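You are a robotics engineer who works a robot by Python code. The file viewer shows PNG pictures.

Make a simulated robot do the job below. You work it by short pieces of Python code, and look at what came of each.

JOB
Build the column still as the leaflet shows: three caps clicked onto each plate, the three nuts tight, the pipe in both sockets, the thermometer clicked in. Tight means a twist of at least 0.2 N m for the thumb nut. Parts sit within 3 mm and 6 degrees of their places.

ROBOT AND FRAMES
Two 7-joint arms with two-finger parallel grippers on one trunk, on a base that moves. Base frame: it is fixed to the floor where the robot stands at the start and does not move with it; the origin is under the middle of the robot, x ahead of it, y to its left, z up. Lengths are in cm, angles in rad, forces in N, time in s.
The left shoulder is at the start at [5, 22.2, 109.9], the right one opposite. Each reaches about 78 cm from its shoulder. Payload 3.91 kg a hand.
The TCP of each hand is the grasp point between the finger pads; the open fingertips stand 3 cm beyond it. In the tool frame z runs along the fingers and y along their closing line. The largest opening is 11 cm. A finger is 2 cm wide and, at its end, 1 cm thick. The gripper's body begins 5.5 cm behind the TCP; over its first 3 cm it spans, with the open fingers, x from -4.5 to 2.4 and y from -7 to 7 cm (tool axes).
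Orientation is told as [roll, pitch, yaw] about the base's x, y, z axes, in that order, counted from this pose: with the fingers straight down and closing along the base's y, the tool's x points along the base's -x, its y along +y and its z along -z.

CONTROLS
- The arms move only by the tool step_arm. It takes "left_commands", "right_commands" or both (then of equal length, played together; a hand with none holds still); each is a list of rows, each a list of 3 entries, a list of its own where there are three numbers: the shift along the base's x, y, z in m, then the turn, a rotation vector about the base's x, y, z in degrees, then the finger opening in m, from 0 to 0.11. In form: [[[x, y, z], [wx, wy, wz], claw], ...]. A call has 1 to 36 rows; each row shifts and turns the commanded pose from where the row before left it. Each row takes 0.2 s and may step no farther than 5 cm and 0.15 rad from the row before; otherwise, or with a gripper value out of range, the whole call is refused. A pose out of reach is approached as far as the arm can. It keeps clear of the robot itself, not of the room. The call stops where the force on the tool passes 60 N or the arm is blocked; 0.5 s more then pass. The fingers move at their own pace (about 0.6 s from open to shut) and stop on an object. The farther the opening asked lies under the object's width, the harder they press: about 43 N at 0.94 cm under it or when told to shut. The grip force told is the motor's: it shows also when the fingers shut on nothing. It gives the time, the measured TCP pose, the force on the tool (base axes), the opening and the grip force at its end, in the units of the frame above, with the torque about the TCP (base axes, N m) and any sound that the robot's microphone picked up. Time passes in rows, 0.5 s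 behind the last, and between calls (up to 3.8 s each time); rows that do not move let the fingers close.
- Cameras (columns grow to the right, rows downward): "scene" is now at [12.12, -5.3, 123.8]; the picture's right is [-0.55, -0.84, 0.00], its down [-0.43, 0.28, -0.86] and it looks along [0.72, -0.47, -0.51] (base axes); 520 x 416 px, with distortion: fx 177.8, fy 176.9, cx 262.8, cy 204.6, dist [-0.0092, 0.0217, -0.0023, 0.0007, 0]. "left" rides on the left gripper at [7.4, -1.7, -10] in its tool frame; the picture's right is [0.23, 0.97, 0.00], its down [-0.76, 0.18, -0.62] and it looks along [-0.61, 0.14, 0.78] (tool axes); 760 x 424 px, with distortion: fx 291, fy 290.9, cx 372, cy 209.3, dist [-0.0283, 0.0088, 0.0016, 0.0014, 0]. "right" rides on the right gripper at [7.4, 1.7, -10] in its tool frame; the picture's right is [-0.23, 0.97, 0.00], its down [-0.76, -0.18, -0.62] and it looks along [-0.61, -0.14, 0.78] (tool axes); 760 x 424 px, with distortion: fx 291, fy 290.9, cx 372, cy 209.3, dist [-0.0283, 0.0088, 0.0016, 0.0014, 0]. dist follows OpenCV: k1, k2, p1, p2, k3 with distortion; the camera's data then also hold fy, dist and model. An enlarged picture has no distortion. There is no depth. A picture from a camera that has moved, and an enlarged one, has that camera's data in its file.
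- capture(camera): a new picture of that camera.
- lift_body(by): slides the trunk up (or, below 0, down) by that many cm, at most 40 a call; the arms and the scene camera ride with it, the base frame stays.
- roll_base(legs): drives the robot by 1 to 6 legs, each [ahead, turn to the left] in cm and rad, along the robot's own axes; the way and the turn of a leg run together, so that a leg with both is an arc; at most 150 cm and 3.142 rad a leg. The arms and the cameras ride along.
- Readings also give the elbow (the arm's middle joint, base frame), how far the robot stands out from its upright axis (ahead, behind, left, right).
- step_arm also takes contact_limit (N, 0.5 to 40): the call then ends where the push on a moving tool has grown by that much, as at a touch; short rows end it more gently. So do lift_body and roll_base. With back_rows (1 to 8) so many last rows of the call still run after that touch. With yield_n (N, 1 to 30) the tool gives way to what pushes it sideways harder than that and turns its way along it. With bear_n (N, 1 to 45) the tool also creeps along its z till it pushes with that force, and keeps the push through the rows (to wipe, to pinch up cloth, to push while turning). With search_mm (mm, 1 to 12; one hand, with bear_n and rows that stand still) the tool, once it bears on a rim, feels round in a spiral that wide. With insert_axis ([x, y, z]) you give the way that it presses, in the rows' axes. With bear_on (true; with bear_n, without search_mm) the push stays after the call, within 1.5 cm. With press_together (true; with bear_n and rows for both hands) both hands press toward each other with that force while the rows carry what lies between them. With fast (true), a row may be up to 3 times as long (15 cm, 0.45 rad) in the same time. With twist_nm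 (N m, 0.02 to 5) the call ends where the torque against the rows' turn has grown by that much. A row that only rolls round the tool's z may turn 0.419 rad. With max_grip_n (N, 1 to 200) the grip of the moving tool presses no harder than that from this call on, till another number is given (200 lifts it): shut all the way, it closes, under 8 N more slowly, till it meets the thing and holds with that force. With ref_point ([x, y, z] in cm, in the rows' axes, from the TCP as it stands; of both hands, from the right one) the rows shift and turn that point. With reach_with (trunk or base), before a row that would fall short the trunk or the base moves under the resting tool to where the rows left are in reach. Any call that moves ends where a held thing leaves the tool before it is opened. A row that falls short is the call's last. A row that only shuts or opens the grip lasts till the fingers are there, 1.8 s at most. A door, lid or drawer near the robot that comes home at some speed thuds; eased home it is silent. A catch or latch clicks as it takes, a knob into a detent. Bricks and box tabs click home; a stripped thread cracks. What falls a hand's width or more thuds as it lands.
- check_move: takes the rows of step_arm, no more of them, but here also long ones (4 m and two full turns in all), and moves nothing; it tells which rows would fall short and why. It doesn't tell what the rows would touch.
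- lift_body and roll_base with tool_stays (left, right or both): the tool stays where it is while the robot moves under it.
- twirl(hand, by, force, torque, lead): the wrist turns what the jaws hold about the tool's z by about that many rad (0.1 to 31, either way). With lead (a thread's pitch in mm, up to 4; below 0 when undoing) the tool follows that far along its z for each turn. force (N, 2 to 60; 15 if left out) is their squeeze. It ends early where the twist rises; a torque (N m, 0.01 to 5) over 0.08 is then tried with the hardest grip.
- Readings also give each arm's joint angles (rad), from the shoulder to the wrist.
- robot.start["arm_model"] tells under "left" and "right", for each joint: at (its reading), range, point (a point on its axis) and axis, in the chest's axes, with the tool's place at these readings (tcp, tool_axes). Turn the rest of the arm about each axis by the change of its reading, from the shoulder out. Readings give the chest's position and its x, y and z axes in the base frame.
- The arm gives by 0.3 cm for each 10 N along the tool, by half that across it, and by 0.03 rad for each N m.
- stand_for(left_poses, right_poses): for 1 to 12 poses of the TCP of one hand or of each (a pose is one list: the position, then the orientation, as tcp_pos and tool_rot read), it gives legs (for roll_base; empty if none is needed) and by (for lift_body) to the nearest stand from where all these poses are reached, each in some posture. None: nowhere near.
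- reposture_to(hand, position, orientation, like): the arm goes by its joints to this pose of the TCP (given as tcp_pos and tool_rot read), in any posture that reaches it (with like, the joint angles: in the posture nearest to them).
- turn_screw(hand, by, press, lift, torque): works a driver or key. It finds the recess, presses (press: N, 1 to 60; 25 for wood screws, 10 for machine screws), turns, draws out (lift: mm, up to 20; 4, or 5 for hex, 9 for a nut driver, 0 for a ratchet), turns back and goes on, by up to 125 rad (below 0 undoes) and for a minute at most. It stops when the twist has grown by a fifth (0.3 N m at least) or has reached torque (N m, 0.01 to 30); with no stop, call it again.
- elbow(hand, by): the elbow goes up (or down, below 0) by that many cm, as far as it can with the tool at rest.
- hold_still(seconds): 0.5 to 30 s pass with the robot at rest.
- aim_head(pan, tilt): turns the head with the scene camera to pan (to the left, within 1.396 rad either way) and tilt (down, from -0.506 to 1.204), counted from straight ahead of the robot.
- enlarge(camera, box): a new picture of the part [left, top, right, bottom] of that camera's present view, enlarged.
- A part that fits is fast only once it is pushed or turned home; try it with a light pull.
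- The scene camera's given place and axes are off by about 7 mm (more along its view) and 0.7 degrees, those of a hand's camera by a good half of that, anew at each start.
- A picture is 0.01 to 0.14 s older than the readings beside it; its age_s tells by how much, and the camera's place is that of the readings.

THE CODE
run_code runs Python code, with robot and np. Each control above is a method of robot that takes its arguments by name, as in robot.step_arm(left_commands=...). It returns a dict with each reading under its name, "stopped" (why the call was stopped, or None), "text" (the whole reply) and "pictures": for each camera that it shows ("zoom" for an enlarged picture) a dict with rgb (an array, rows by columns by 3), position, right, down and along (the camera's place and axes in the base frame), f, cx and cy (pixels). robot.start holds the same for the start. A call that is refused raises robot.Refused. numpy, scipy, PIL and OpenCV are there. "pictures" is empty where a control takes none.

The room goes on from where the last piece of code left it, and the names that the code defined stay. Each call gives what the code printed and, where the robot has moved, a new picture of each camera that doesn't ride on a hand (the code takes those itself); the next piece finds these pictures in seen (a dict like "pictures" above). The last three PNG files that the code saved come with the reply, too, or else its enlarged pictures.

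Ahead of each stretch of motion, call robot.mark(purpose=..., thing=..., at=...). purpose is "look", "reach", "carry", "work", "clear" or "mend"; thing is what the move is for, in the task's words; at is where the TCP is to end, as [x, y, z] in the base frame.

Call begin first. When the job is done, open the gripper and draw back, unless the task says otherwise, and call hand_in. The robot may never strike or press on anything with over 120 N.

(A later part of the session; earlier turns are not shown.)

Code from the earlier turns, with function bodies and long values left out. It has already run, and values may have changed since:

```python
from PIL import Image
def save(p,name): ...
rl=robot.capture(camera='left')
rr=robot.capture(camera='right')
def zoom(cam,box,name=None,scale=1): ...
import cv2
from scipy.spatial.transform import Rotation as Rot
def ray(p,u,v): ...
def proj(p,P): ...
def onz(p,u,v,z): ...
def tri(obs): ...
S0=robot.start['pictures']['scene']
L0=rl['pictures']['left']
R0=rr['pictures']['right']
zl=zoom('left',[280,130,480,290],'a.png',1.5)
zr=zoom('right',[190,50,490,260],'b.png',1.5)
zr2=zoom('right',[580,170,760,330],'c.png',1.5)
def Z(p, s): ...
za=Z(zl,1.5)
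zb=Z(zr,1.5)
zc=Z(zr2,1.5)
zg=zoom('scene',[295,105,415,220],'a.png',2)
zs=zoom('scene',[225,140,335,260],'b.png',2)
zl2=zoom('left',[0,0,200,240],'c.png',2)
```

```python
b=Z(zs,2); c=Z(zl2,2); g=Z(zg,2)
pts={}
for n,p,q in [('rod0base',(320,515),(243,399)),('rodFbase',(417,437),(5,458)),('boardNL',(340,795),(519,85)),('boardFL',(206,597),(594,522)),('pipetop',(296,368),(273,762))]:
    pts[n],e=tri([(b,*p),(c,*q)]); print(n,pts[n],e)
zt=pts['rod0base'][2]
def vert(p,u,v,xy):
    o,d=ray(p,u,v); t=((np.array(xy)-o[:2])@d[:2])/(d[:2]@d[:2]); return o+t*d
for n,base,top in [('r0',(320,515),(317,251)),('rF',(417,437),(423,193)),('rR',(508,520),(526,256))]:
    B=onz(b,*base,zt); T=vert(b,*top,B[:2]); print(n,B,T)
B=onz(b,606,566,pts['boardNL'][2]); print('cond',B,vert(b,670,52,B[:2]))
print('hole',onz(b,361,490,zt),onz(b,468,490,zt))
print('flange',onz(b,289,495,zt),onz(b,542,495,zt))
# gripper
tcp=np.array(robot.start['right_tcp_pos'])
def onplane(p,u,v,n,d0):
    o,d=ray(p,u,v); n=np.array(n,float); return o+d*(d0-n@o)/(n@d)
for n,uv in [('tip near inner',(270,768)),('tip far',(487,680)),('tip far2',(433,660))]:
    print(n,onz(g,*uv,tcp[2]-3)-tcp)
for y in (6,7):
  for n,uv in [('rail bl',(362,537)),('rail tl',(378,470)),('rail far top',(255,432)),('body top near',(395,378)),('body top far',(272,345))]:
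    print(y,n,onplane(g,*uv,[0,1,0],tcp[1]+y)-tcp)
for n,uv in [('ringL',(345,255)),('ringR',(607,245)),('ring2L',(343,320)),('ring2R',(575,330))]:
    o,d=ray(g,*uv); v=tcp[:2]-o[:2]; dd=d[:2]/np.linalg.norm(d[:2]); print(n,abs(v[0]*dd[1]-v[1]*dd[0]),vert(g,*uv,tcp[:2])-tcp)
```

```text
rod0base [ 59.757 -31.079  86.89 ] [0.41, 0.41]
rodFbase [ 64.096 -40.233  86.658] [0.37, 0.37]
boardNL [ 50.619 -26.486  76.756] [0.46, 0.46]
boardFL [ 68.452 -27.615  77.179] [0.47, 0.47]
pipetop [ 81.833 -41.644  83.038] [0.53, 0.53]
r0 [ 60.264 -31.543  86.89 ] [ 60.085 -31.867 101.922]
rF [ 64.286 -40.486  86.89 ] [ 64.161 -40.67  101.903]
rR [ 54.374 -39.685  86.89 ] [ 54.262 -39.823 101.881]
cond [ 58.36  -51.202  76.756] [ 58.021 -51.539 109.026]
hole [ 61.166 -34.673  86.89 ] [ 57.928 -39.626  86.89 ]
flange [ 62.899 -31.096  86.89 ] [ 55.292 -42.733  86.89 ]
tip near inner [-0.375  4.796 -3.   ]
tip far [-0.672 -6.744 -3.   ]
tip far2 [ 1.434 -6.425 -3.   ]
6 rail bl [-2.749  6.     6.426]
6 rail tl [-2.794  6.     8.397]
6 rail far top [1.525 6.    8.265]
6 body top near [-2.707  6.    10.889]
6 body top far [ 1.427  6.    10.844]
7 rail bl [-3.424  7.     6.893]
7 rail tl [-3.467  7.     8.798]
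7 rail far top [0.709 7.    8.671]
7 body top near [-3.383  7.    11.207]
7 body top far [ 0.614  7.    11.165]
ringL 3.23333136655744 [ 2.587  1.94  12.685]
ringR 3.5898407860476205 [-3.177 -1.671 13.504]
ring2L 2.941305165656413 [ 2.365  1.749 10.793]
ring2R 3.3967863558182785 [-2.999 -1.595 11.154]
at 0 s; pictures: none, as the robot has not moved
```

```python
T0=np.array([31.5,-64.5]); hd=np.radians(-24); Tv=np.array([np.cos(hd),np.sin(hd)]); Tu=np.array([-np.sin(hd),np.cos(hd)])
def uv(P): d=np.array(P[:2])-T0; return np.array([d@Tu,d@Tv])
def xy(u,v): return T0+u*Tu+v*Tv
lay={}
for n,p in [('cap1',(122,222)),('cap2',(217,222)),('cap3',(212,234)),('cap4',(212,245)),('cap5',(234,210)),('cap6',(305,207)),('cap7',(316,211)),('cap8',(320,222)),('cap9',(331,228)),('g1',(181,251)),('g2',(191,224)),('g3',(336,241)),('leafL',(135,221)),('leafR',(227,213)),('nut1',(235,199)),('nut2',(281,201)),('nut3',(133,206)),('farL',(104,203)),('farR',(306,190))]:
    lay[n]=onz(S0,*p,72); print(n,lay[n],uv(lay[n]))
for n,P in [('still',(59.6,-37.2)),('A',(72.6,7.7)),('C',(87,1.3)),('pipe',(81.8,-41.6)),('robot',(0,0))]: print(n,uv(P))
for n in ('nut1','nut2','nut3'):
    for h in ('left','right'):
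        r=robot.stand_for(**{h+'_poses':[[lay[n][0],lay[n][1],74.5,0,0,hd]]}); print(n,h,r['text'] if isinstance(r,dict) else r)
zoom('scene',[0,230,400,416],'a.png',2)
zoom('scene',[0,0,170,220],'b.png',2)
```

```text
cap1 [107.816  13.792  72.   ] [102.564  37.874]
cap2 [ 82.756 -24.814  72.   ] [57.103 30.683]
cap3 [ 75.391 -19.701  72.   ] [58.778 21.875]
cap4 [ 68.67  -17.328  72.   ] [58.212 14.77 ]
cap5 [ 88.165 -36.451  72.   ] [48.671 40.358]
cap6 [ 69.455 -70.707  72.   ] [ 9.767 37.198]
cap7 [ 63.263 -72.688  72.   ] [ 5.439 32.347]
cap8 [ 55.311 -66.796  72.   ] [ 7.587 22.686]
cap9 [ 49.294 -67.42   72.   ] [ 4.57  17.443]
g1 [72.076 -5.918 72.   ] [70.021 13.241]
g2 [ 88.006 -13.765  72.   ] [69.332 30.985]
g3 [ 42.356 -61.955  72.   ] [6.741 8.882]
leafL [105.397   8.567  72.   ] [96.807 37.789]
leafR [ 87.496 -32.103  72.   ] [52.371 37.978]
nut1 [ 99.013 -42.23   72.   ] [47.804 52.618]
nut2 [ 82.052 -63.764  72.   ] [21.234 45.882]
nut3 [122.608   9.038  72.   ] [104.237  53.32 ]
farL [135.235  22.527  72.   ] [121.696  59.369]
farR [ 84.581 -86.552  72.   ] [ 1.444 57.461]
still [36.369 14.567]
A [82.675  8.18 ]
C [82.685 23.939]
pipe [41.379 36.637]
robot [ 46.111 -55.011]
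nut1 left legs: [[0.0, -0.38], [40.39, 0.0], [0.0, -1.19]]
by: -30.0
nut1 right legs: [[45.0, 0.0], [0.0, 0.524]]
by: -30.0
nut2 left legs: [[0.0, -0.927], [37.5, 0.0], [0.0, -0.644]]
by: -10.0
nut2 right legs: [[0.0, -0.541], [43.73, 0.0], [0.0, 0.541]]
by: -30.0
nut3 left legs: [[0.0, -0.412], [130.98, 0.0], [0.0, 0.412]]
by: -10.0
nut3 right legs: [[0.0, -0.36], [128.16, 0.0], [0.0, 1.93]]
by: -30.0
at 0 s; pictures: scene, a.png, b.png
```

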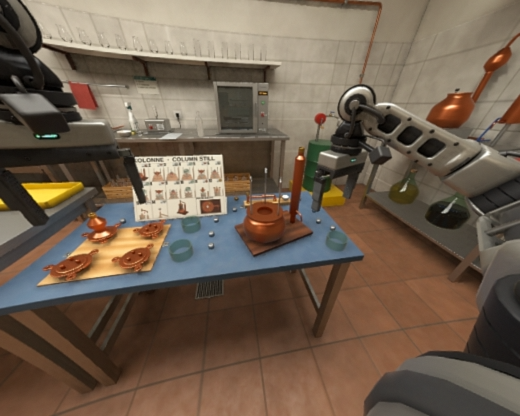

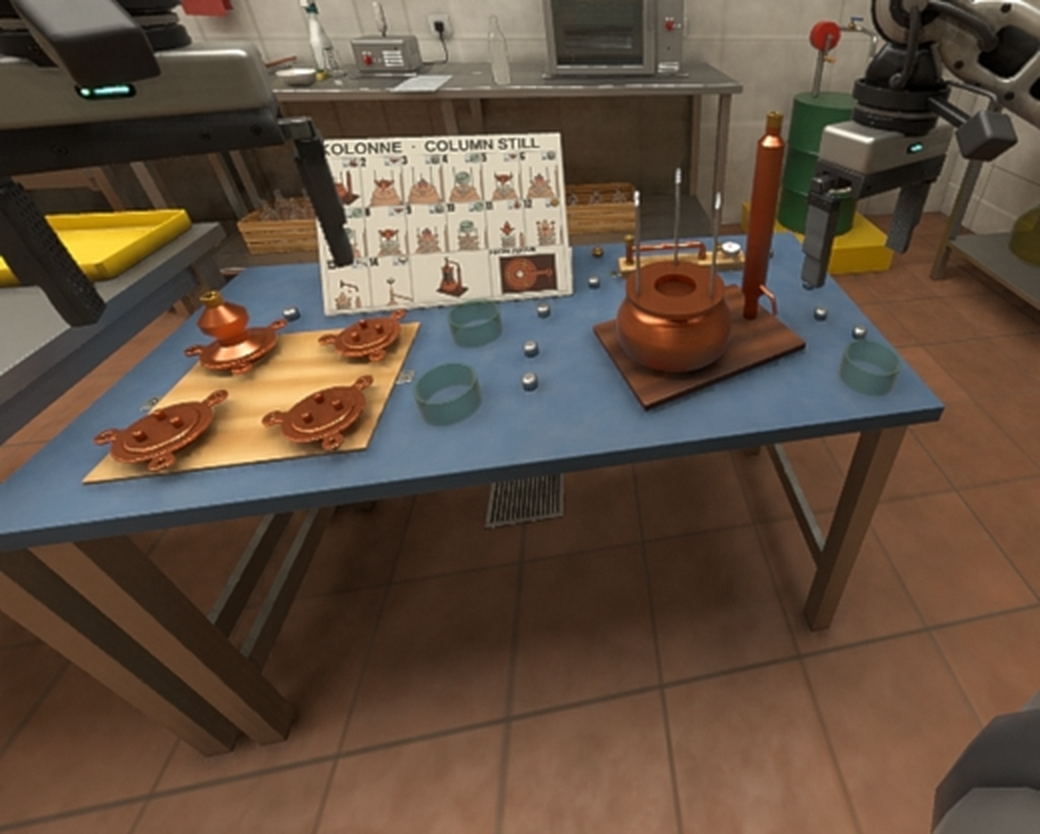

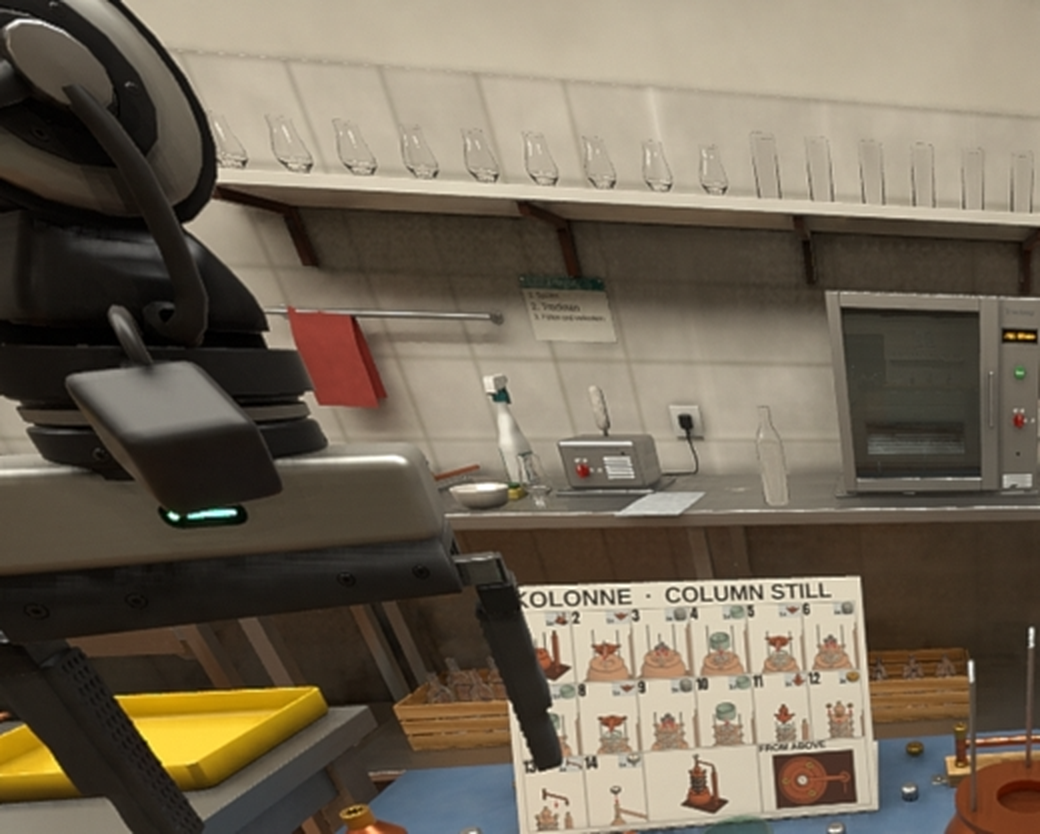

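```python
za_=Z(zoom('scene',[0,230,400,416]),2)
print('legs',uv(onz(za_,275,740,0)),uv(onz(za_,225,752,0)),uv(onz(za_,818,628,0)))
def stand_end(r,st=(0,0,0)):
    x,y,h=st
    for d,t in r['legs']:
        if abs(t)<1e-6: x+=d*np.cos(h); y+=d*np.sin(h)
        else: x+=d/t*(np.sin(h+t)-np.sin(h)); y+=d/t*(-np.cos(h+t)+np.cos(h))
        h+=t
    return uv([x,y]),round(np.degrees(h-hd))
for (u,v) in [(50,45),(50,55),(50,60),(70,50),(80,30),(100,38),(100,45),(104,53),(20,55),(30,60)]:
  for z in (75,95):
    for h in ('left','right'):
        P=xy(u,v); r=robot.stand_for(**{h+'_poses':[[P[0],P[1],z,0,0,hd]]})
        print(u,v,z,h,(stand_end(r),r.get('by')) if r and r.get('legs') is not None else r)
```

```text
legs [115.213   2.232] [123.561   1.898] [5.561 3.229]
50 45 75 left ((array([ 47.681, -14.652]), -36), -30.0)
50 45 75 right ((array([ 57.525, -10.842]), 24), -30.0)
50 45 95 left ((array([ 44.599, -21.505]), -66), -10.0)
50 45 95 right ((array([ 51.491, -24.563]), 84), 0.0)
50 55 75 left ((array([40.06 , 79.012]), 24), 0.0)
50 55 75 right ((array([ 64.415, -13.902]), 54), -30.0)
50 55 95 left ((array([40.06 , 79.012]), 24), 0.0)
50 55 95 right ((array([53.653, 72.927]), 9), 10.0)
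50 60 75 left ((array([33.172, 82.059]), 24), 0.0)
50 60 75 right ((array([40.06 , 79.012]), 9), 0.0)
50 60 95 left ((array([40.06 , 79.012]), 24), -10.0)
50 60 95 right ((array([40.06 , 79.012]), 9), 10.0)
70 50 75 left ((array([ 64.415, -13.902]), -66), -30.0)
70 50 75 right ((array([ 64.415, -13.902]), 54), -30.0)
70 50 95 left ((array([40.06 , 79.012]), 24), 0.0)
70 50 95 right ((array([ 61.364, -20.753]), 84), -10.0)
80 30 75 left ((array([ 54.527, -17.709]), 9), -10.0)
80 30 75 right ((array([ 78.089, -19.982]), 24), -10.0)
80 30 95 left ((array([ 44.599, -21.505]), -6), 0.0)
80 30 95 right ((array([ 65.139, -30.639]), 54), 0.0)
100 38 75 left ((array([ 71.298, -16.974]), -6), -10.0)
100 38 75 right ((array([ 84.979, -23.068]), 54), -10.0)
100 38 95 left ((array([ 84.979, -23.068]), -36), -10.0)
100 38 95 right ((array([ 98.682, -29.167]), 54), 0.0)
100 45 75 left ((array([ 64.415, -13.902]), -36), -30.0)
100 45 75 right ((array([ 84.979, -23.068]), 84), -10.0)
100 45 95 left ((array([47.012, 75.966]), 24), -10.0)
100 45 95 right ((array([ 91.818, -26.105]), 84), 0.0)
104 53 75 left ((array([47.012, 75.966]), 24), -10.0)
104 53 75 right ((array([53.653, 72.927]), 114), -30.0)
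104 53 95 left ((array([40.06 , 79.012]), 24), 0.0)
104 53 95 right {'stopped': None, 'text': 'legs: None\nby: None', 'legs': None, 'by': None, 'pictures': {}}
20 55 75 left ((array([-31.518,  28.801]), 24), 0.0)
20 55 75 right ((array([40.06 , 79.012]), 24), 0.0)
20 55 95 left ((array([-31.518,  28.801]), 24), 0.0)
20 55 95 right ((array([47.012, 75.966]), 24), -10.0)
30 60 75 left ((array([-28.441,  35.666]), 24), -10.0)
30 60 75 right ((array([40.06 , 79.012]), 24), 0.0)
30 60 95 left ((array([-28.441,  35.666]), 24), 0.0)
30 60 95 right ((array([47.012, 75.966]), 24), -10.0)
at 0 s; pictures: scene, 031_zoom.png
```

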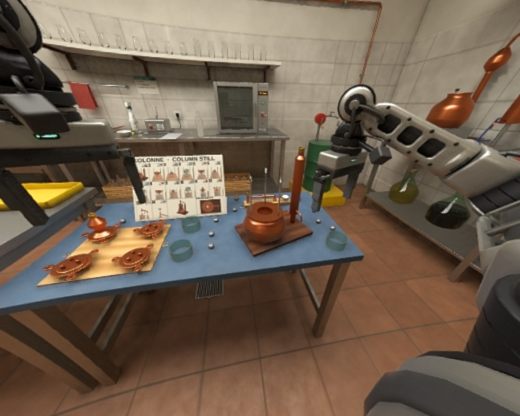

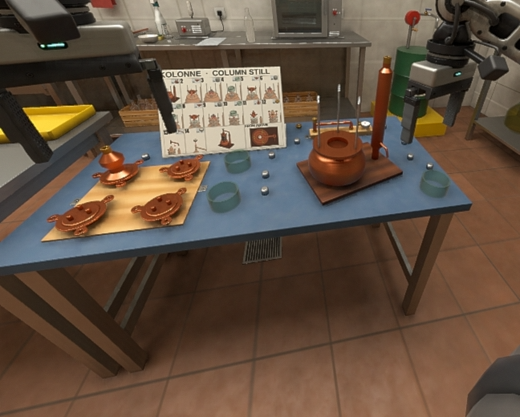

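```python
REF={}
for n,box in dict(still=[235,155,315,225],stillb=[230,200,320,262],rack=[225,185,311,225],trayL=[35,215,121,285],trayR=[100,205,186,280],caps=[160,200,246,265],right=[290,190,376,262],leafTL=[110,145,196,214],leafTR=[180,145,266,214],cond=[260,135,346,204],grip=[295,150,381,219]).items():
    REF[n]=zoom('scene',box)
AM=robot.start['arm_model']
def fk(hand,q,chest=np.zeros(3),cax=np.eye(3)):
    m=AM[hand]; R=np.eye(3); t=np.zeros(3); P=[];A=[]
    for i in range(7):
        p=np.array(m['point'][i]); a=np.array(m['axis'][i]); a=a/np.linalg.norm(a)
        P.append(R@p+t); A.append(R@a)
        Ri=Rot.from_rotvec(a*(q[i]-m['at'][i])).as_matrix()
        t=t+R@(p-Ri@p); R=R@Ri
    tcp=R@np.array(m['tcp'])+t; Rt=R@np.array(m['tool_axes']).T
    C=np.array(cax).T
    return C@tcp+chest, C@Rt, np.array(P)@C.T+chest, np.array(A)@C.T
R00=np.diag([-1.,1,-1])
def rpy2R(r): return Rot.from_euler('xyz',r).as_matrix()@R00
def R2rpy(R): return Rot.from_matrix(R@R00.T).as_euler('xyz')
def Ryaw(deg,tilt=0):
    # tilt>0: fingers lean toward tool +x (camera side)
    return Rot.from_euler('z',deg,degrees=True).as_matrix()@R00@Rot.from_euler('y',tilt,degrees=True).as_matrix()
def ik(hand,q0,p,R,chest,cax,it=60):
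    q=np.array(q0,float); lo,hi=np.array(AM[hand]['range']).T
    for _ in range(it):
        t,Rt,P,A=fk(hand,q,chest,cax)
        e=np.r_[(p-t)/30,Rot.from_matrix(R@Rt.T).as_rotvec()]
        if np.linalg.norm(e)<1e-4: break
        J=np.vstack([np.cross(A,t-P).T/30,A.T])
        dq=J.T@np.linalg.solve(J@J.T+1e-3*np.eye(6),e)
        dq*=min(1,0.2/np.abs(dq).max()); q=np.clip(q+dq,lo+.02,hi-.02)
    return q,np.linalg.norm(e)
st=robot.start
for h in ('left','right'):
    t,Rt,P,A=fk(h,st[h+'_joint angles'],np.array(st['chest position']),st['chest axes']); print(t,R2rpy(Rt),P[3])
print(Ryaw(0,35))
r=robot.check_move(left_commands=[[[0.10,0.18,0],[0,0,0],0.11],[[0.03,0,0],[0,0,0],0.11],[[0.02,0,0],[0,0,0],0.11],[[0.02,0,0],[0,0,0],0.11]]); print(r['text']); print(r.keys())
r=robot.check_move(left_commands=[[[0.0,0.18,-0.19],[0,0,60],0.11],[[0.10,0,0],[0,0,0],0.11],[[0.03,0,0],[0,0,0],0.11],[[0.02,0,0],[0,0,0],0.11],[[0.01,0,0],[0,0,0],0.11],[[0.01,0,0],[0,0,0],0.11]]); print(r['text'])
```

```text
[ 47.259   4.076 109.516] [ 0.002 -0.    -0.001] [ 32.107  27.545 121.34 ]
[ 35.239 -41.385 103.355] [ 0.     0.001 -0.001] [ 11.192 -51.348 109.892]
[[-0.819  0.    -0.574]
 [ 0.     1.     0.   ]
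 [ 0.574  0.    -0.819]]
left hand would fall short: row 3, 4 (row 3: joint 7 at its end (1 is at the shoulder); short by 1.5 cm and 0.0 rad; no clear posture reaches the last pose from here; it does with the base 10.0 cm ahead and 0.0 to the left; it does with the tool turned by [0.0, -0.524, 0.0] rad about the base axes; with reach_with the robot looks for a place from which the rows are in reach)
dict_keys(['stopped', 'text', 'left hand would fall short', 'pictures'])
left hand would fall short: row 6 (row 6: the arm is stretched; short by 0.5 cm and 0.0 rad; no clear posture reaches the last pose from here; it does with the base 10.0 cm ahead and 0.0 to the left; it does with the tool turned by [0.07, -0.244, 0.0] rad about the base axes; with reach_with the robot looks for a place from which the rows are in reach)
at 0 s; pictures: scene, 081_zoom.png, 082_zoom.png, 083_zoom.png
```

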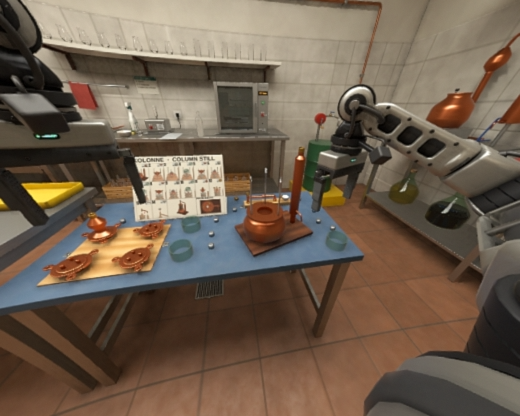

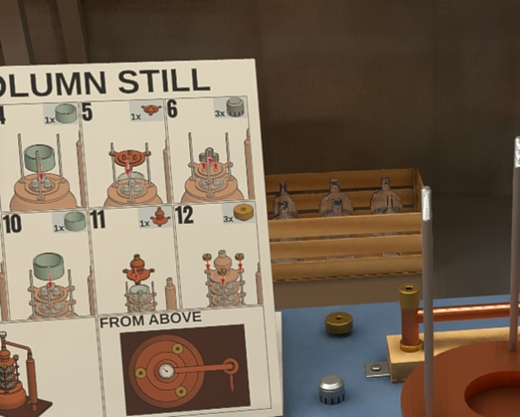

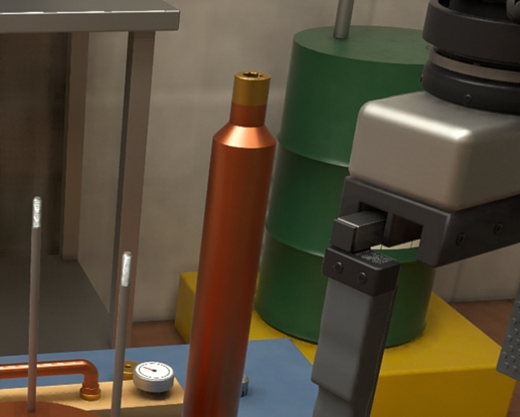

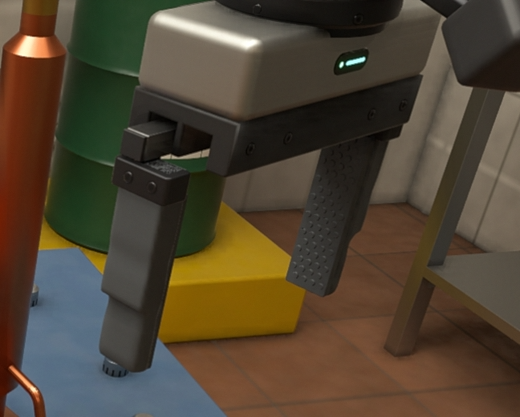

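```python
tg=xy(50,-16)
robot.mark(purpose='reach',thing='plate',at=[82.0,-28.0,109.5])
r=robot.roll_base(legs=[[0,-0.219],[39.25,-0.2]]); print(r['text'])
r=robot.aim_head(pan=0.0,tilt=0.95); print(r['text']); ST=r
print(uv(r['robot x, y, heading']))
```

```text
time_s: 7.6
left_tcp_pos: [80.85, -26.82, 109.47]
left_tool_rot: [0.001, -0.001, -0.41]
left_wrist_force: [1.3, -1.1, 0.7]
left_wrist_torque: [0.01, -0.02, 0.0]
left_finger_gap: 10.99
left_grip_force: 0.1
left_joint angles: [1.969, 0.244, -1.541, 1.265, -1.234, 1.801, -2.077]
left_elbow: [76.1, 0.32, 121.14]
right_tcp_pos: [51.72, -63.61, 103.26]
right_tool_rot: [-0.001, 0.0, -0.41]
right_wrist_force: [-0.4, 0.7, -0.1]
right_wrist_torque: [0.01, -0.02, 0.0]
right_finger_gap: 11.02
right_grip_force: 0.0
right_joint angles: [1.368, 1.421, -0.92, 1.876, -1.457, 2.011, -2.672]
right_elbow: [25.46, -63.21, 109.71]
trunk travel left (down, up): [-34.1, 14.2]
robot x, y, heading: [35.72, -11.92, -0.406]
stands out: [51.8, 29.3, 33.7, 57.6]
chest position: [35.93, -11.62, 109.89]
chest axes: [[0.9167, -0.3995, 0.0], [0.3995, 0.9167, 0.0], [0.0, 0.0, 1.0]]
head pan, tilt: [-0.579, 0.539]
stops so far: 1
stopped in leg 2: the robot was blocked (the scanner: something stands in the base's way); the commanded pose is now the measured one
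time_s: 9.0
left_tcp_pos: [80.84, -26.82, 109.47]
left_tool_rot: [0.001, -0.001, -0.41]
left_wrist_force: [-0.1, -0.3, -0.3]
left_wrist_torque: [0.01, 0.03, -0.03]
left_finger_gap: 10.99
left_grip_force: 0.0
left_joint angles: [1.969, 0.244, -1.541, 1.265, -1.234, 1.801, -2.077]
left_elbow: [76.1, 0.32, 121.14]
right_tcp_pos: [51.72, -63.61, 103.26]
right_tool_rot: [-0.001, 0.0, -0.41]
right_wrist_force: [0.3, 0.2, -0.5]
right_wrist_torque: [0.0, 0.02, -0.02]
right_finger_gap: 11.02
right_grip_force: 0.1
right_joint angles: [1.368, 1.421, -0.92, 1.876, -1.457, 2.011, -2.672]
right_elbow: [25.46, -63.21, 109.71]
trunk travel left (down, up): [-34.1, 14.2]
robot x, y, heading: [35.72, -11.92, -0.406]
stands out: [51.8, 29.3, 33.7, 57.6]
chest position: [35.93, -11.62, 109.89]
chest axes: [[0.9167, -0.3995, 0.0], [0.3995, 0.9167, 0.0], [0.0, 0.0, 1.0]]
head pan, tilt: [0.0, 0.949]
stops so far: 1
[ 49.751 -17.531]
at 9 s; pictures: scene
```

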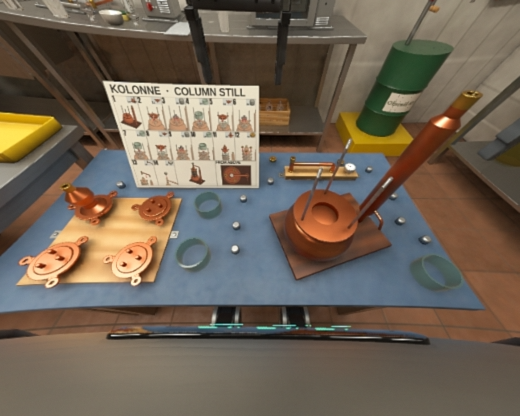

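```python
S1=seen['scene']; print({a:v for a,v in S1.items() if a!='rgb'})
zoom('scene',[190,280,340,350],'a.png',1.6)
z1=zoom('scene',[265,125,415,285],'b.png',2)
z2=zoom('scene',[10,170,200,300],'c.png',2)
```

```text
{'position': array([ 46.75, -16.34, 120.17]), 'right': array([-0.399, -0.917,  0.   ]), 'down': array([-0.746,  0.325, -0.582]), 'along': array([ 0.533, -0.232, -0.814]), 'f': 177.8, 'cx': 262.8, 'cy': 204.6, 'fy': 176.9, 'dist': array([-0.009,  0.022, -0.002,  0.001,  0.   ]), 'model': 'radial', 'age_s': 0.042}
at 9 s; pictures: a.png, b.png, c.png
```

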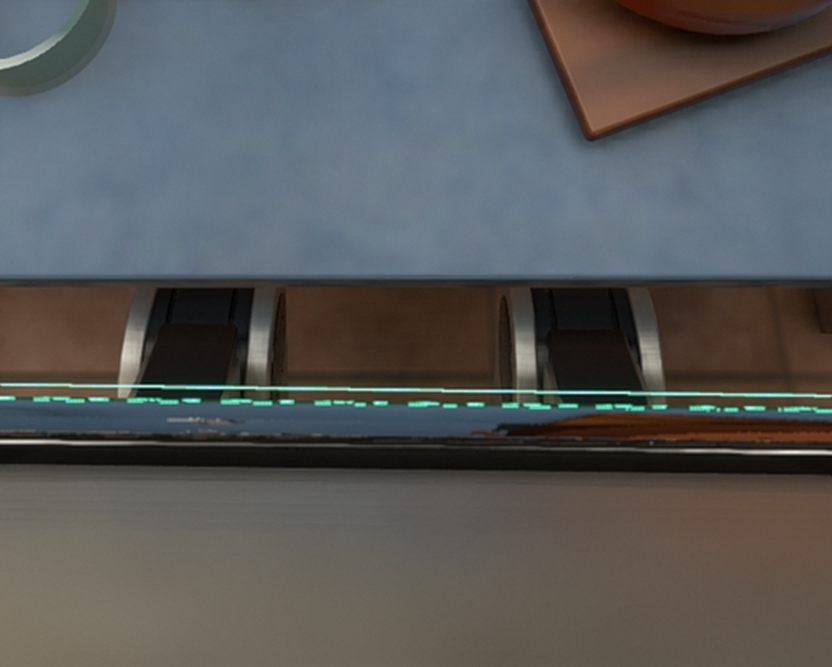

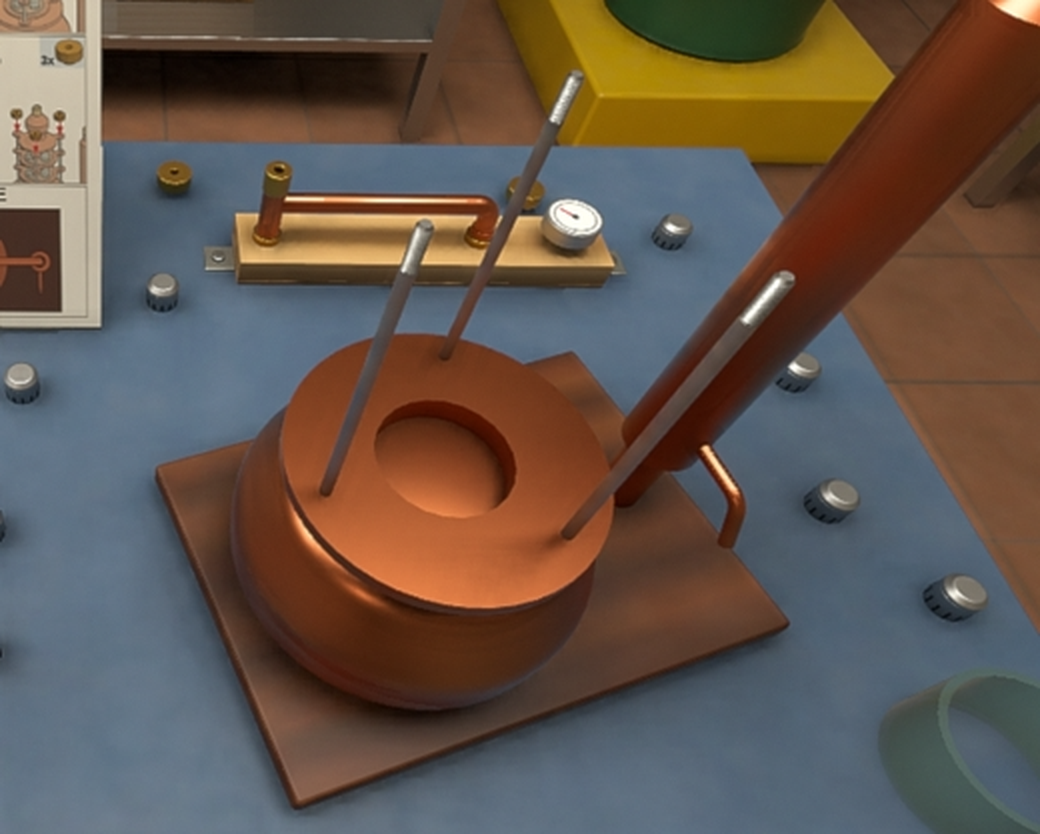

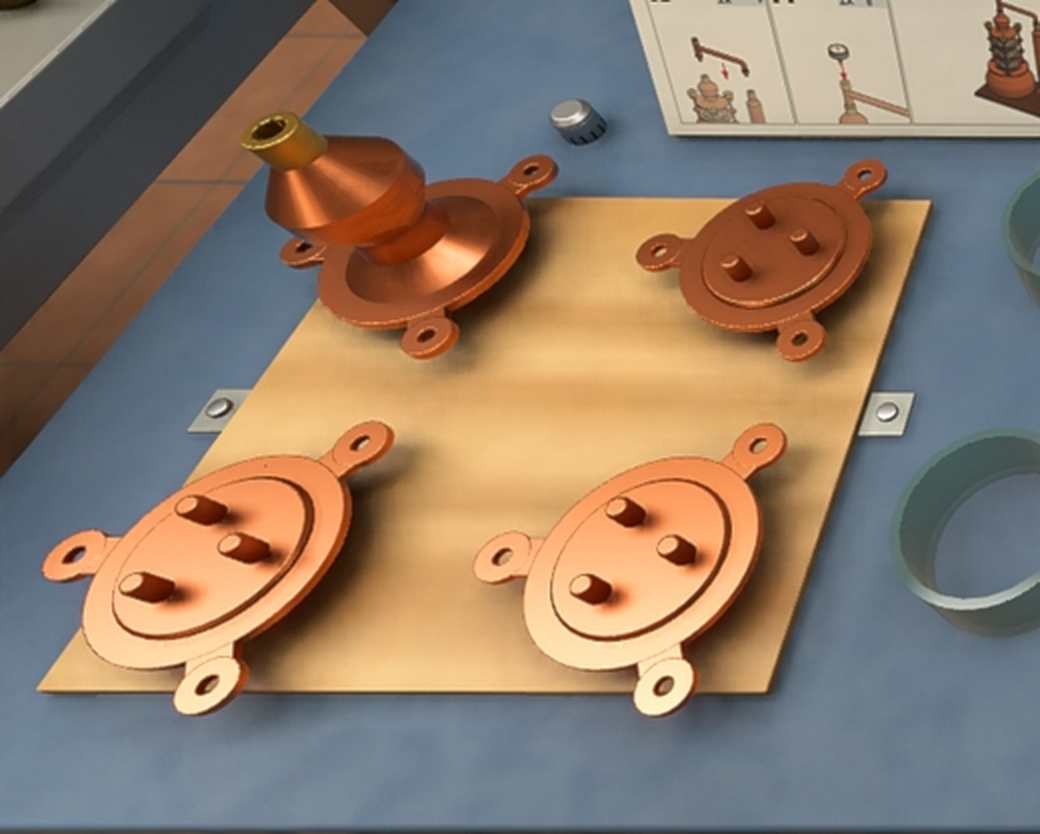

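```python
L1=robot.capture(camera='left')['pictures']['left']; R1=robot.capture(camera='right')['pictures']['right']
save(L1,'a.png'); save(R1,'b.png')
r=robot.enlarge(camera='left',box=[300,100,420,167]); print(r.keys(), r['text'])
```

```text
dict_keys(['stopped', 'text', '6.21 times; it has an f, cx and cy of its own', 'pictures']) 6.21 times; it has an f, cx and cy of its own
at 9 s; pictures: a.png, b.png
```

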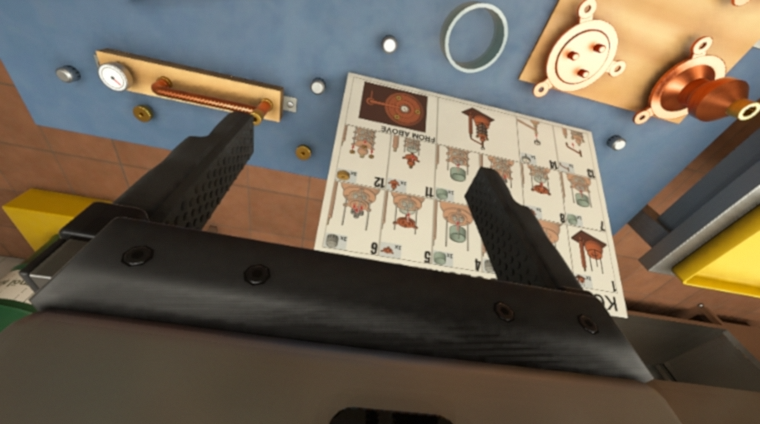

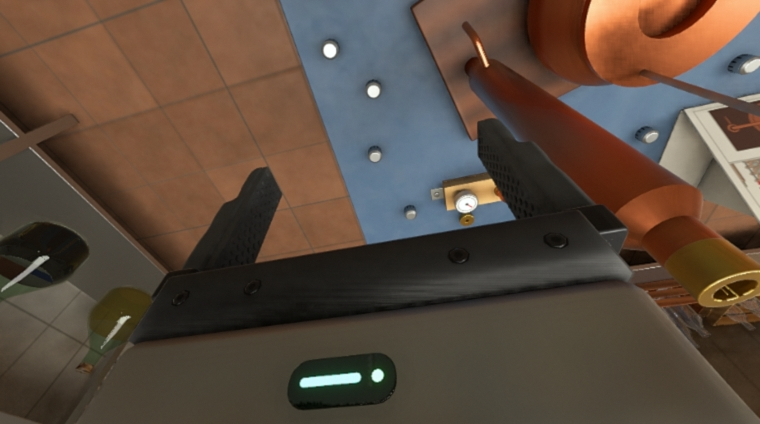

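```python
from scipy.optimize import least_squares
from scipy import ndimage as ndi
from PIL import ImageDraw
OBS=[]  # (cam, epoch, picdict, name, u, v, sigma_rad)
def light(p): return {k:v for k,v in p.items() if k!='rgb'}
def add(cam,ep,p,d,sig):
    for n,(u,v) in d.items(): OBS.append((cam,ep,light(p),n,u,v,sig))
CAL={c:np.zeros(6) for c in ('left','right','scene')}; EP={0:np.zeros(3),1:np.zeros(3)}
def cor(p,cam,cal=None,ep=None):
    c=CAL[cam] if cal is None else cal
    M=np.stack([p['right'],p['down'],p['along']],1); U,_,Vt=np.linalg.svd(M); M=U@Vt
    pos=np.array(p['position'])+M@c[:3]; M=M@Rot.from_rotvec(c[3:]).as_matrix()
    if ep is not None:
        Rz=Rot.from_rotvec([0,0,ep[2]]).as_matrix(); pos=Rz@pos+[ep[0],ep[1],0]; M=Rz@M
    q=dict(p); q.update(position=pos,right=M[:,0],down=M[:,1],along=M[:,2]); return q
PT={}
def camvec(p,u,v):
    o,d=ray(p,u,v); M=np.stack([p['right'],p['down'],p['along']],1); x=np.linalg.solve(M,d); return x/np.linalg.norm(x)
def BA(extra=None,verbose=True):
    from collections import Counter
    cnt=Counter(o[3] for o in OBS); names=[n for n in cnt if cnt[n]>1]
    ob=[o for o in OBS if cnt[o[3]]>1]
    for n in names:
        if n not in PT: PT[n]=tri([(cor(o[2],o[0]),o[4],o[5]) for o in ob if o[3]==n])[0]
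    cams=['left','right','scene']; ci=np.array([cams.index(o[0]) for o in ob]); ni=np.array([names.index(o[3]) for o in ob])
    eps=[e for e in EP if e!=1]; ei=np.array([eps.index(o[1]) if o[1]!=1 else len(eps) for o in ob])
    Ms=[]
    for o in ob:
        M=np.stack([o[2]['right'],o[2]['down'],o[2]['along']],1); U,_,Vt=np.linalg.svd(M); Ms.append(U@Vt)
    Ms=np.array(Ms); Ps=np.array([o[2]['position'] for o in ob]); V=np.array([camvec(o[2],o[4],o[5]) for o in ob]); sg=np.array([o[6] for o in ob])
    ne=len(eps)*3
    def f(x,raw=False):
        c=x[:18].reshape(3,6); e=np.vstack([x[18:18+ne].reshape(-1,3),np.zeros(3)]); X=x[18+ne:].reshape(-1,3)
        Rc=Rot.from_rotvec(c[:,3:]).as_matrix(); Re=Rot.from_rotvec(np.c_[np.zeros((len(e),2)),e[:,2]]).as_matrix()
        pos=Ps+np.einsum('nij,nj->ni',Ms,c[ci,:3]); d=np.einsum('nij,njk,nk->ni',Ms,Rc[ci],V)
        pos=np.einsum('nij,nj->ni',Re[ei],pos)+np.c_[e[ei,:2],np.zeros(len(ei))]; d=np.einsum('nij,nj->ni',Re[ei],d)
        w=X[ni]-pos; L=np.linalg.norm(w,axis=1); er=np.cross(w/L[:,None],d)
        if raw: return np.linalg.norm(er,axis=1)*L
        s=np.sqrt(sg**2+(0.02/L)**2)
        pr=c/np.array([[.3]*3+[.005]*3]*2+[[.55]*3+[.009]*3])
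        out=[(er/s[:,None]).ravel(),pr.ravel(),(e[:-1]/[.3,.3,.005]).ravel()]
        if extra: out.append(np.array(extra(dict(zip(names,X)))))
        return np.concatenate(out)
    x0=np.r_[np.concatenate([CAL[c] for c in cams]),np.concatenate([EP[e] for e in eps]),np.concatenate([PT[n] for n in names])]
    s=least_squares(f,x0,loss='soft_l1',f_scale=2,x_scale='jac')
    x=s.x
    for i,c in enumerate(cams): CAL[c]=x[6*i:6*i+6]
    for i,e in enumerate(eps): EP[e]=x[18+3*i:21+3*i]
    for i,n in enumerate(names): PT[n]=x[18+ne+3*i:21+ne+3*i]
    er=f(x,True); sd=np.sqrt(np.diag(np.linalg.inv(s.jac.T@s.jac)))
    if verbose:
        for i,c in enumerate(cams): print(c,CAL[c][:3],np.degrees(CAL[c][3:]),'sd',sd[6*i:6*i+3],np.degrees(sd[6*i+3:6*i+6]))
        print(EP); print('n',len(ob),'rms cm',np.sqrt((er**2).mean()))
        for k in np.argsort(-er)[:5]: print('  worst',ob[k][0],ob[k][1],ob[k][3],round(er[k],3))
add('left',0,za,dict(A0=(506,151),A1=(385,295),A2=(591,314),B0=(793,334),B1=(659,447),B2=(843,463),C0=(328,363),C2=(419,484),D0=(597,503),trayNR=(452,97),trayNL=(900,386),trayFR=(201,424),scrL=(754,518),scrR=(291,264)),.001)
add('right',0,zc,dict(A0=(877,80),A1=(688,255),A2=(948,197),B1=(1004,298),C0=(608,332),C2=(689,413),D0=(909,373),D1=(755,488),D2=(966,445),trayNR=(768,44),scrL=(1079,326),Dtop=(1037,585)),.001)
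add('scene',1,Z(z2,2),dict(A0=(663,686),A1=(759,445),A2=(502,557),B0=(208,685),B1=(363,443),B2=(74,555),C0=(800,338),C1=(865,174),C2=(658,251),D0=(429,336),D1=(533,171),trayNR=(768,692),trayNL=(38,690),trayFR=(931,200),scrL=(219,407),scrR=(888,411),Dtop=(270,129),cap1=(570,110)),.001)
add('scene',0,b,dict(r0b=(320,515),rFb=(417,437),rRb=(508,520),r0t=(317,251),rFt=(423,193),rRt=(526,256),condt=(670,51),pipet=(296,368),nut1=(216,401),therm=(557,391),cap5=(208,472),cap2=(79,544),cap3=(47,640),cap4=(44,721),cap8=(787,552),cap9=(887,600),boardNL=(339,795),boardFL=(206,597),boardNR=(747,638),scrP=(259,460)),.001)
add('scene',1,Z(z1,2),dict(r0b=(326,491),rFb=(445,356),rRb=(568,535),r0t=(424,226),rFt=(576,76),rRt=(786,278),pipet=(279,170),nut1=(174,171),therm=(575,216),cap5=(162,282),cap2=(20,374),cap8=(839,493),cap9=(965,589),cap7=(806,364),cap6=(677,223),boardNL=(297,801),boardFL=(157,469),boardNR=(788,624),scrP=(218,257),nut2=(527,187)),.001)
add('left',0,c,dict(r0b=(243,399),rFb=(5,458),boardNL=(519,85),boardFL=(594,522),pipet=(273,762)),.0015)
add('left',1,L1,dict(cap6=(62.5,75.5),therm=(111,77),nut2=(141,113.5),nut1=(303.5,153),cap5=(317.5,87.5),cap2=(390,45.5),cap1=(620,144.5),scrP=(289.5,104),C0=(588,9.5),C1=(541,89.5),C2=(619,68.5),D0=(703.5,45.5),D1=(644,114),Dtop=(748,110.5)),.003)
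add('right',1,R1,dict(cap9=(330,50),cap8=(373.5,90),cap7=(375,156),cap6=(410,215),therm=(466.5,203.5),nut2=(467,221),cap5=(652,136),cap2=(751,65),condt=(727,291),rFb=(643,73)),.003)
add('right',0,zb,dict(cap9=(265,393),boardNR=(461,393)),.001)
BA()
for n in PT: print(n,PT[n],uv(PT[n]))
```

```text
left [-0.337  0.099  0.32 ] [-0.764  0.231 -0.448] sd [0.214 0.236 0.222] [0.155 0.164 0.117]
right [-0.012  0.133 -0.715] [-0.109  0.223  0.343] sd [0.23  0.196 0.224] [0.157 0.187 0.13 ]
scene [-0.137  0.832  0.279] [ 0.107  0.32  -0.732] sd [0.213 0.238 0.186] [0.136 0.149 0.125]
{0: array([ 0.093,  0.129, -0.002]), 1: array([0., 0., 0.])}
n 112 rms cm 0.06408477425290846
  worst left 1 C2 0.184
  worst left 0 rFb 0.166
  worst right 1 nut2 0.156
  worst left 1 D1 0.154
  worst left 0 boardNL 0.151
A0 [66.678  6.969 74.959] [79.599  3.067]
A1 [76.279  2.925 74.794] [79.809 13.484]
A2 [74.871 13.137 75.007] [88.565  8.044]
B0 [73.72  23.442 74.972] [97.512  2.8  ]
B1 [83.193 19.289 74.954] [97.571 13.144]
B2 [81.956 29.67  75.004] [106.551   7.792]
C0 [81.383  0.74  74.866] [79.889 19.035]
C2 [89.377  6.918 75.023] [88.784 23.825]
D0 [88.3   17.117 75.082] [97.663 18.693]
trayNR [65.829  4.214 72.572] [76.737  3.412]
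trayNL [77.43  31.567 72.926] [106.443   2.885]
trayFR [89.777 -5.864 72.609] [77.27  29.389]
scrL [89.8   27.639 72.811] [107.886  15.783]
scrR [77.233 -1.999 72.524] [75.699 16.357]
D1 [97.173 12.721 75.496] [97.256 28.586]
Dtop [94.13  17.802 84.156] [100.66  23.74]
C1 [90.895 -3.317 74.803] [80.052 29.375]
cap1 [102.65   11.788  74.408] [98.632 33.969]
r0b [ 61.886 -32.797  84.682] [41.321 14.864]
rFb [ 66.393 -42.245  84.572] [34.523 22.825]
rRb [ 55.982 -41.342  84.603] [31.114 12.946]
r0t [ 61.906 -32.873 100.193] [41.26  14.914]
rFt [ 66.296 -42.179 100.21 ] [34.545 22.709]
rRt [ 55.986 -41.335 100.247] [31.122 12.947]
condt [ 60.394 -53.912 107.749] [21.425 22.089]
pipet [ 86.186 -44.582  80.114] [40.439 41.857]
nut1 [ 95.676 -41.905  73.597] [46.745 49.437]
therm [ 77.981 -63.825  76.409] [19.523 42.188]
cap5 [ 85.25  -36.167  73.958] [47.745 37.579]
cap2 [ 81.547 -24.689  73.867] [56.725 29.528]
cap8 [ 55.088 -65.735  73.665] [ 8.466 22.051]
cap9 [ 47.866 -67.191  73.594] [ 4.198 16.046]
boardNL [ 52.557 -28.223  73.606] [41.705  4.482]
boardFL [ 72.05  -29.791  73.454] [48.201 22.927]
boardNR [ 50.175 -56.494  73.77 ] [14.909 13.804]
scrP [ 87.467 -41.665  72.181] [43.625 41.841]
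cap7 [ 63.048 -71.48   73.771] [ 6.455 31.66 ]
cap6 [ 76.729 -73.631  73.416] [10.055 45.032]
nut2 [ 84.173 -65.9    73.41 ] [20.145 48.689]
at 9 s; pictures: none, as the robot has not moved
```

```python
BASE={}
def snap(cam):
    p=robot.capture(camera=cam)['pictures'][cam]; BASE[cam]=p; return p
def look(cam,P,half=None,zf=6.0):
    p=BASE[cam]; u,v=proj(cor(p,cam),P)[0]; H,W=p['rgb'].shape[:2]
    w=W/zf/2; h=H/zf/2
    u=np.clip(u,w,W-w); v=np.clip(v,h,H-h)
    return zoom(cam,[float(u-w),float(v-h),float(u+w),float(v+h)])
def circ(C,r,n=90,a0=0,a1=360,R=None):
    a=np.radians(np.linspace(a0,a1,n)); X=np.c_[r*np.cos(a),r*np.sin(a),0*a]
    if R is not None: X=X@R.T
    return X+np.array(C)
def draw(p,cam,curves,s=2,crop=None,name=None,ep=None):
    q=Z(cor(p,cam,ep=ep),s); im=cv2.resize(p['rgb'],None,fx=s,fy=s,interpolation=cv2.INTER_CUBIC)
    for cv_ in curves:
        for u,v in proj(q,cv_):
            if abs(u)<1e4 and abs(v)<1e4: cv2.circle(im,(int(round(u*16)),int(round(v*16))),12,(0,255,0),-1,cv2.LINE_AA,4)
    if crop is not None: im=im[crop[1]:crop[3],crop[0]:crop[2]]
    if name: Image.fromarray(im).save(name)
    return im
snap('scene'); snap('left'); snap('right')
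A=(PT['A0']+PT['A1']+PT['A2'])/3; print(A)
pa=look('scene',A,zf=7); draw(pa,'scene',[],2,name='a.png')
pg=look('scene',np.r_[xy(64,14),73.5],zf=6); draw(pg,'scene',[],2,name='b.png')
pr=look('scene',PT['r0t'],zf=12); draw(pr,'scene',[],2,name='c.png')
print(pa['f'],pg['f'],pr['f'])
```

```text
[72.609  7.677 74.92 ]
1237.2 1060.9 2126.8
at 9 s; pictures: a.png, b.png, c.png
```

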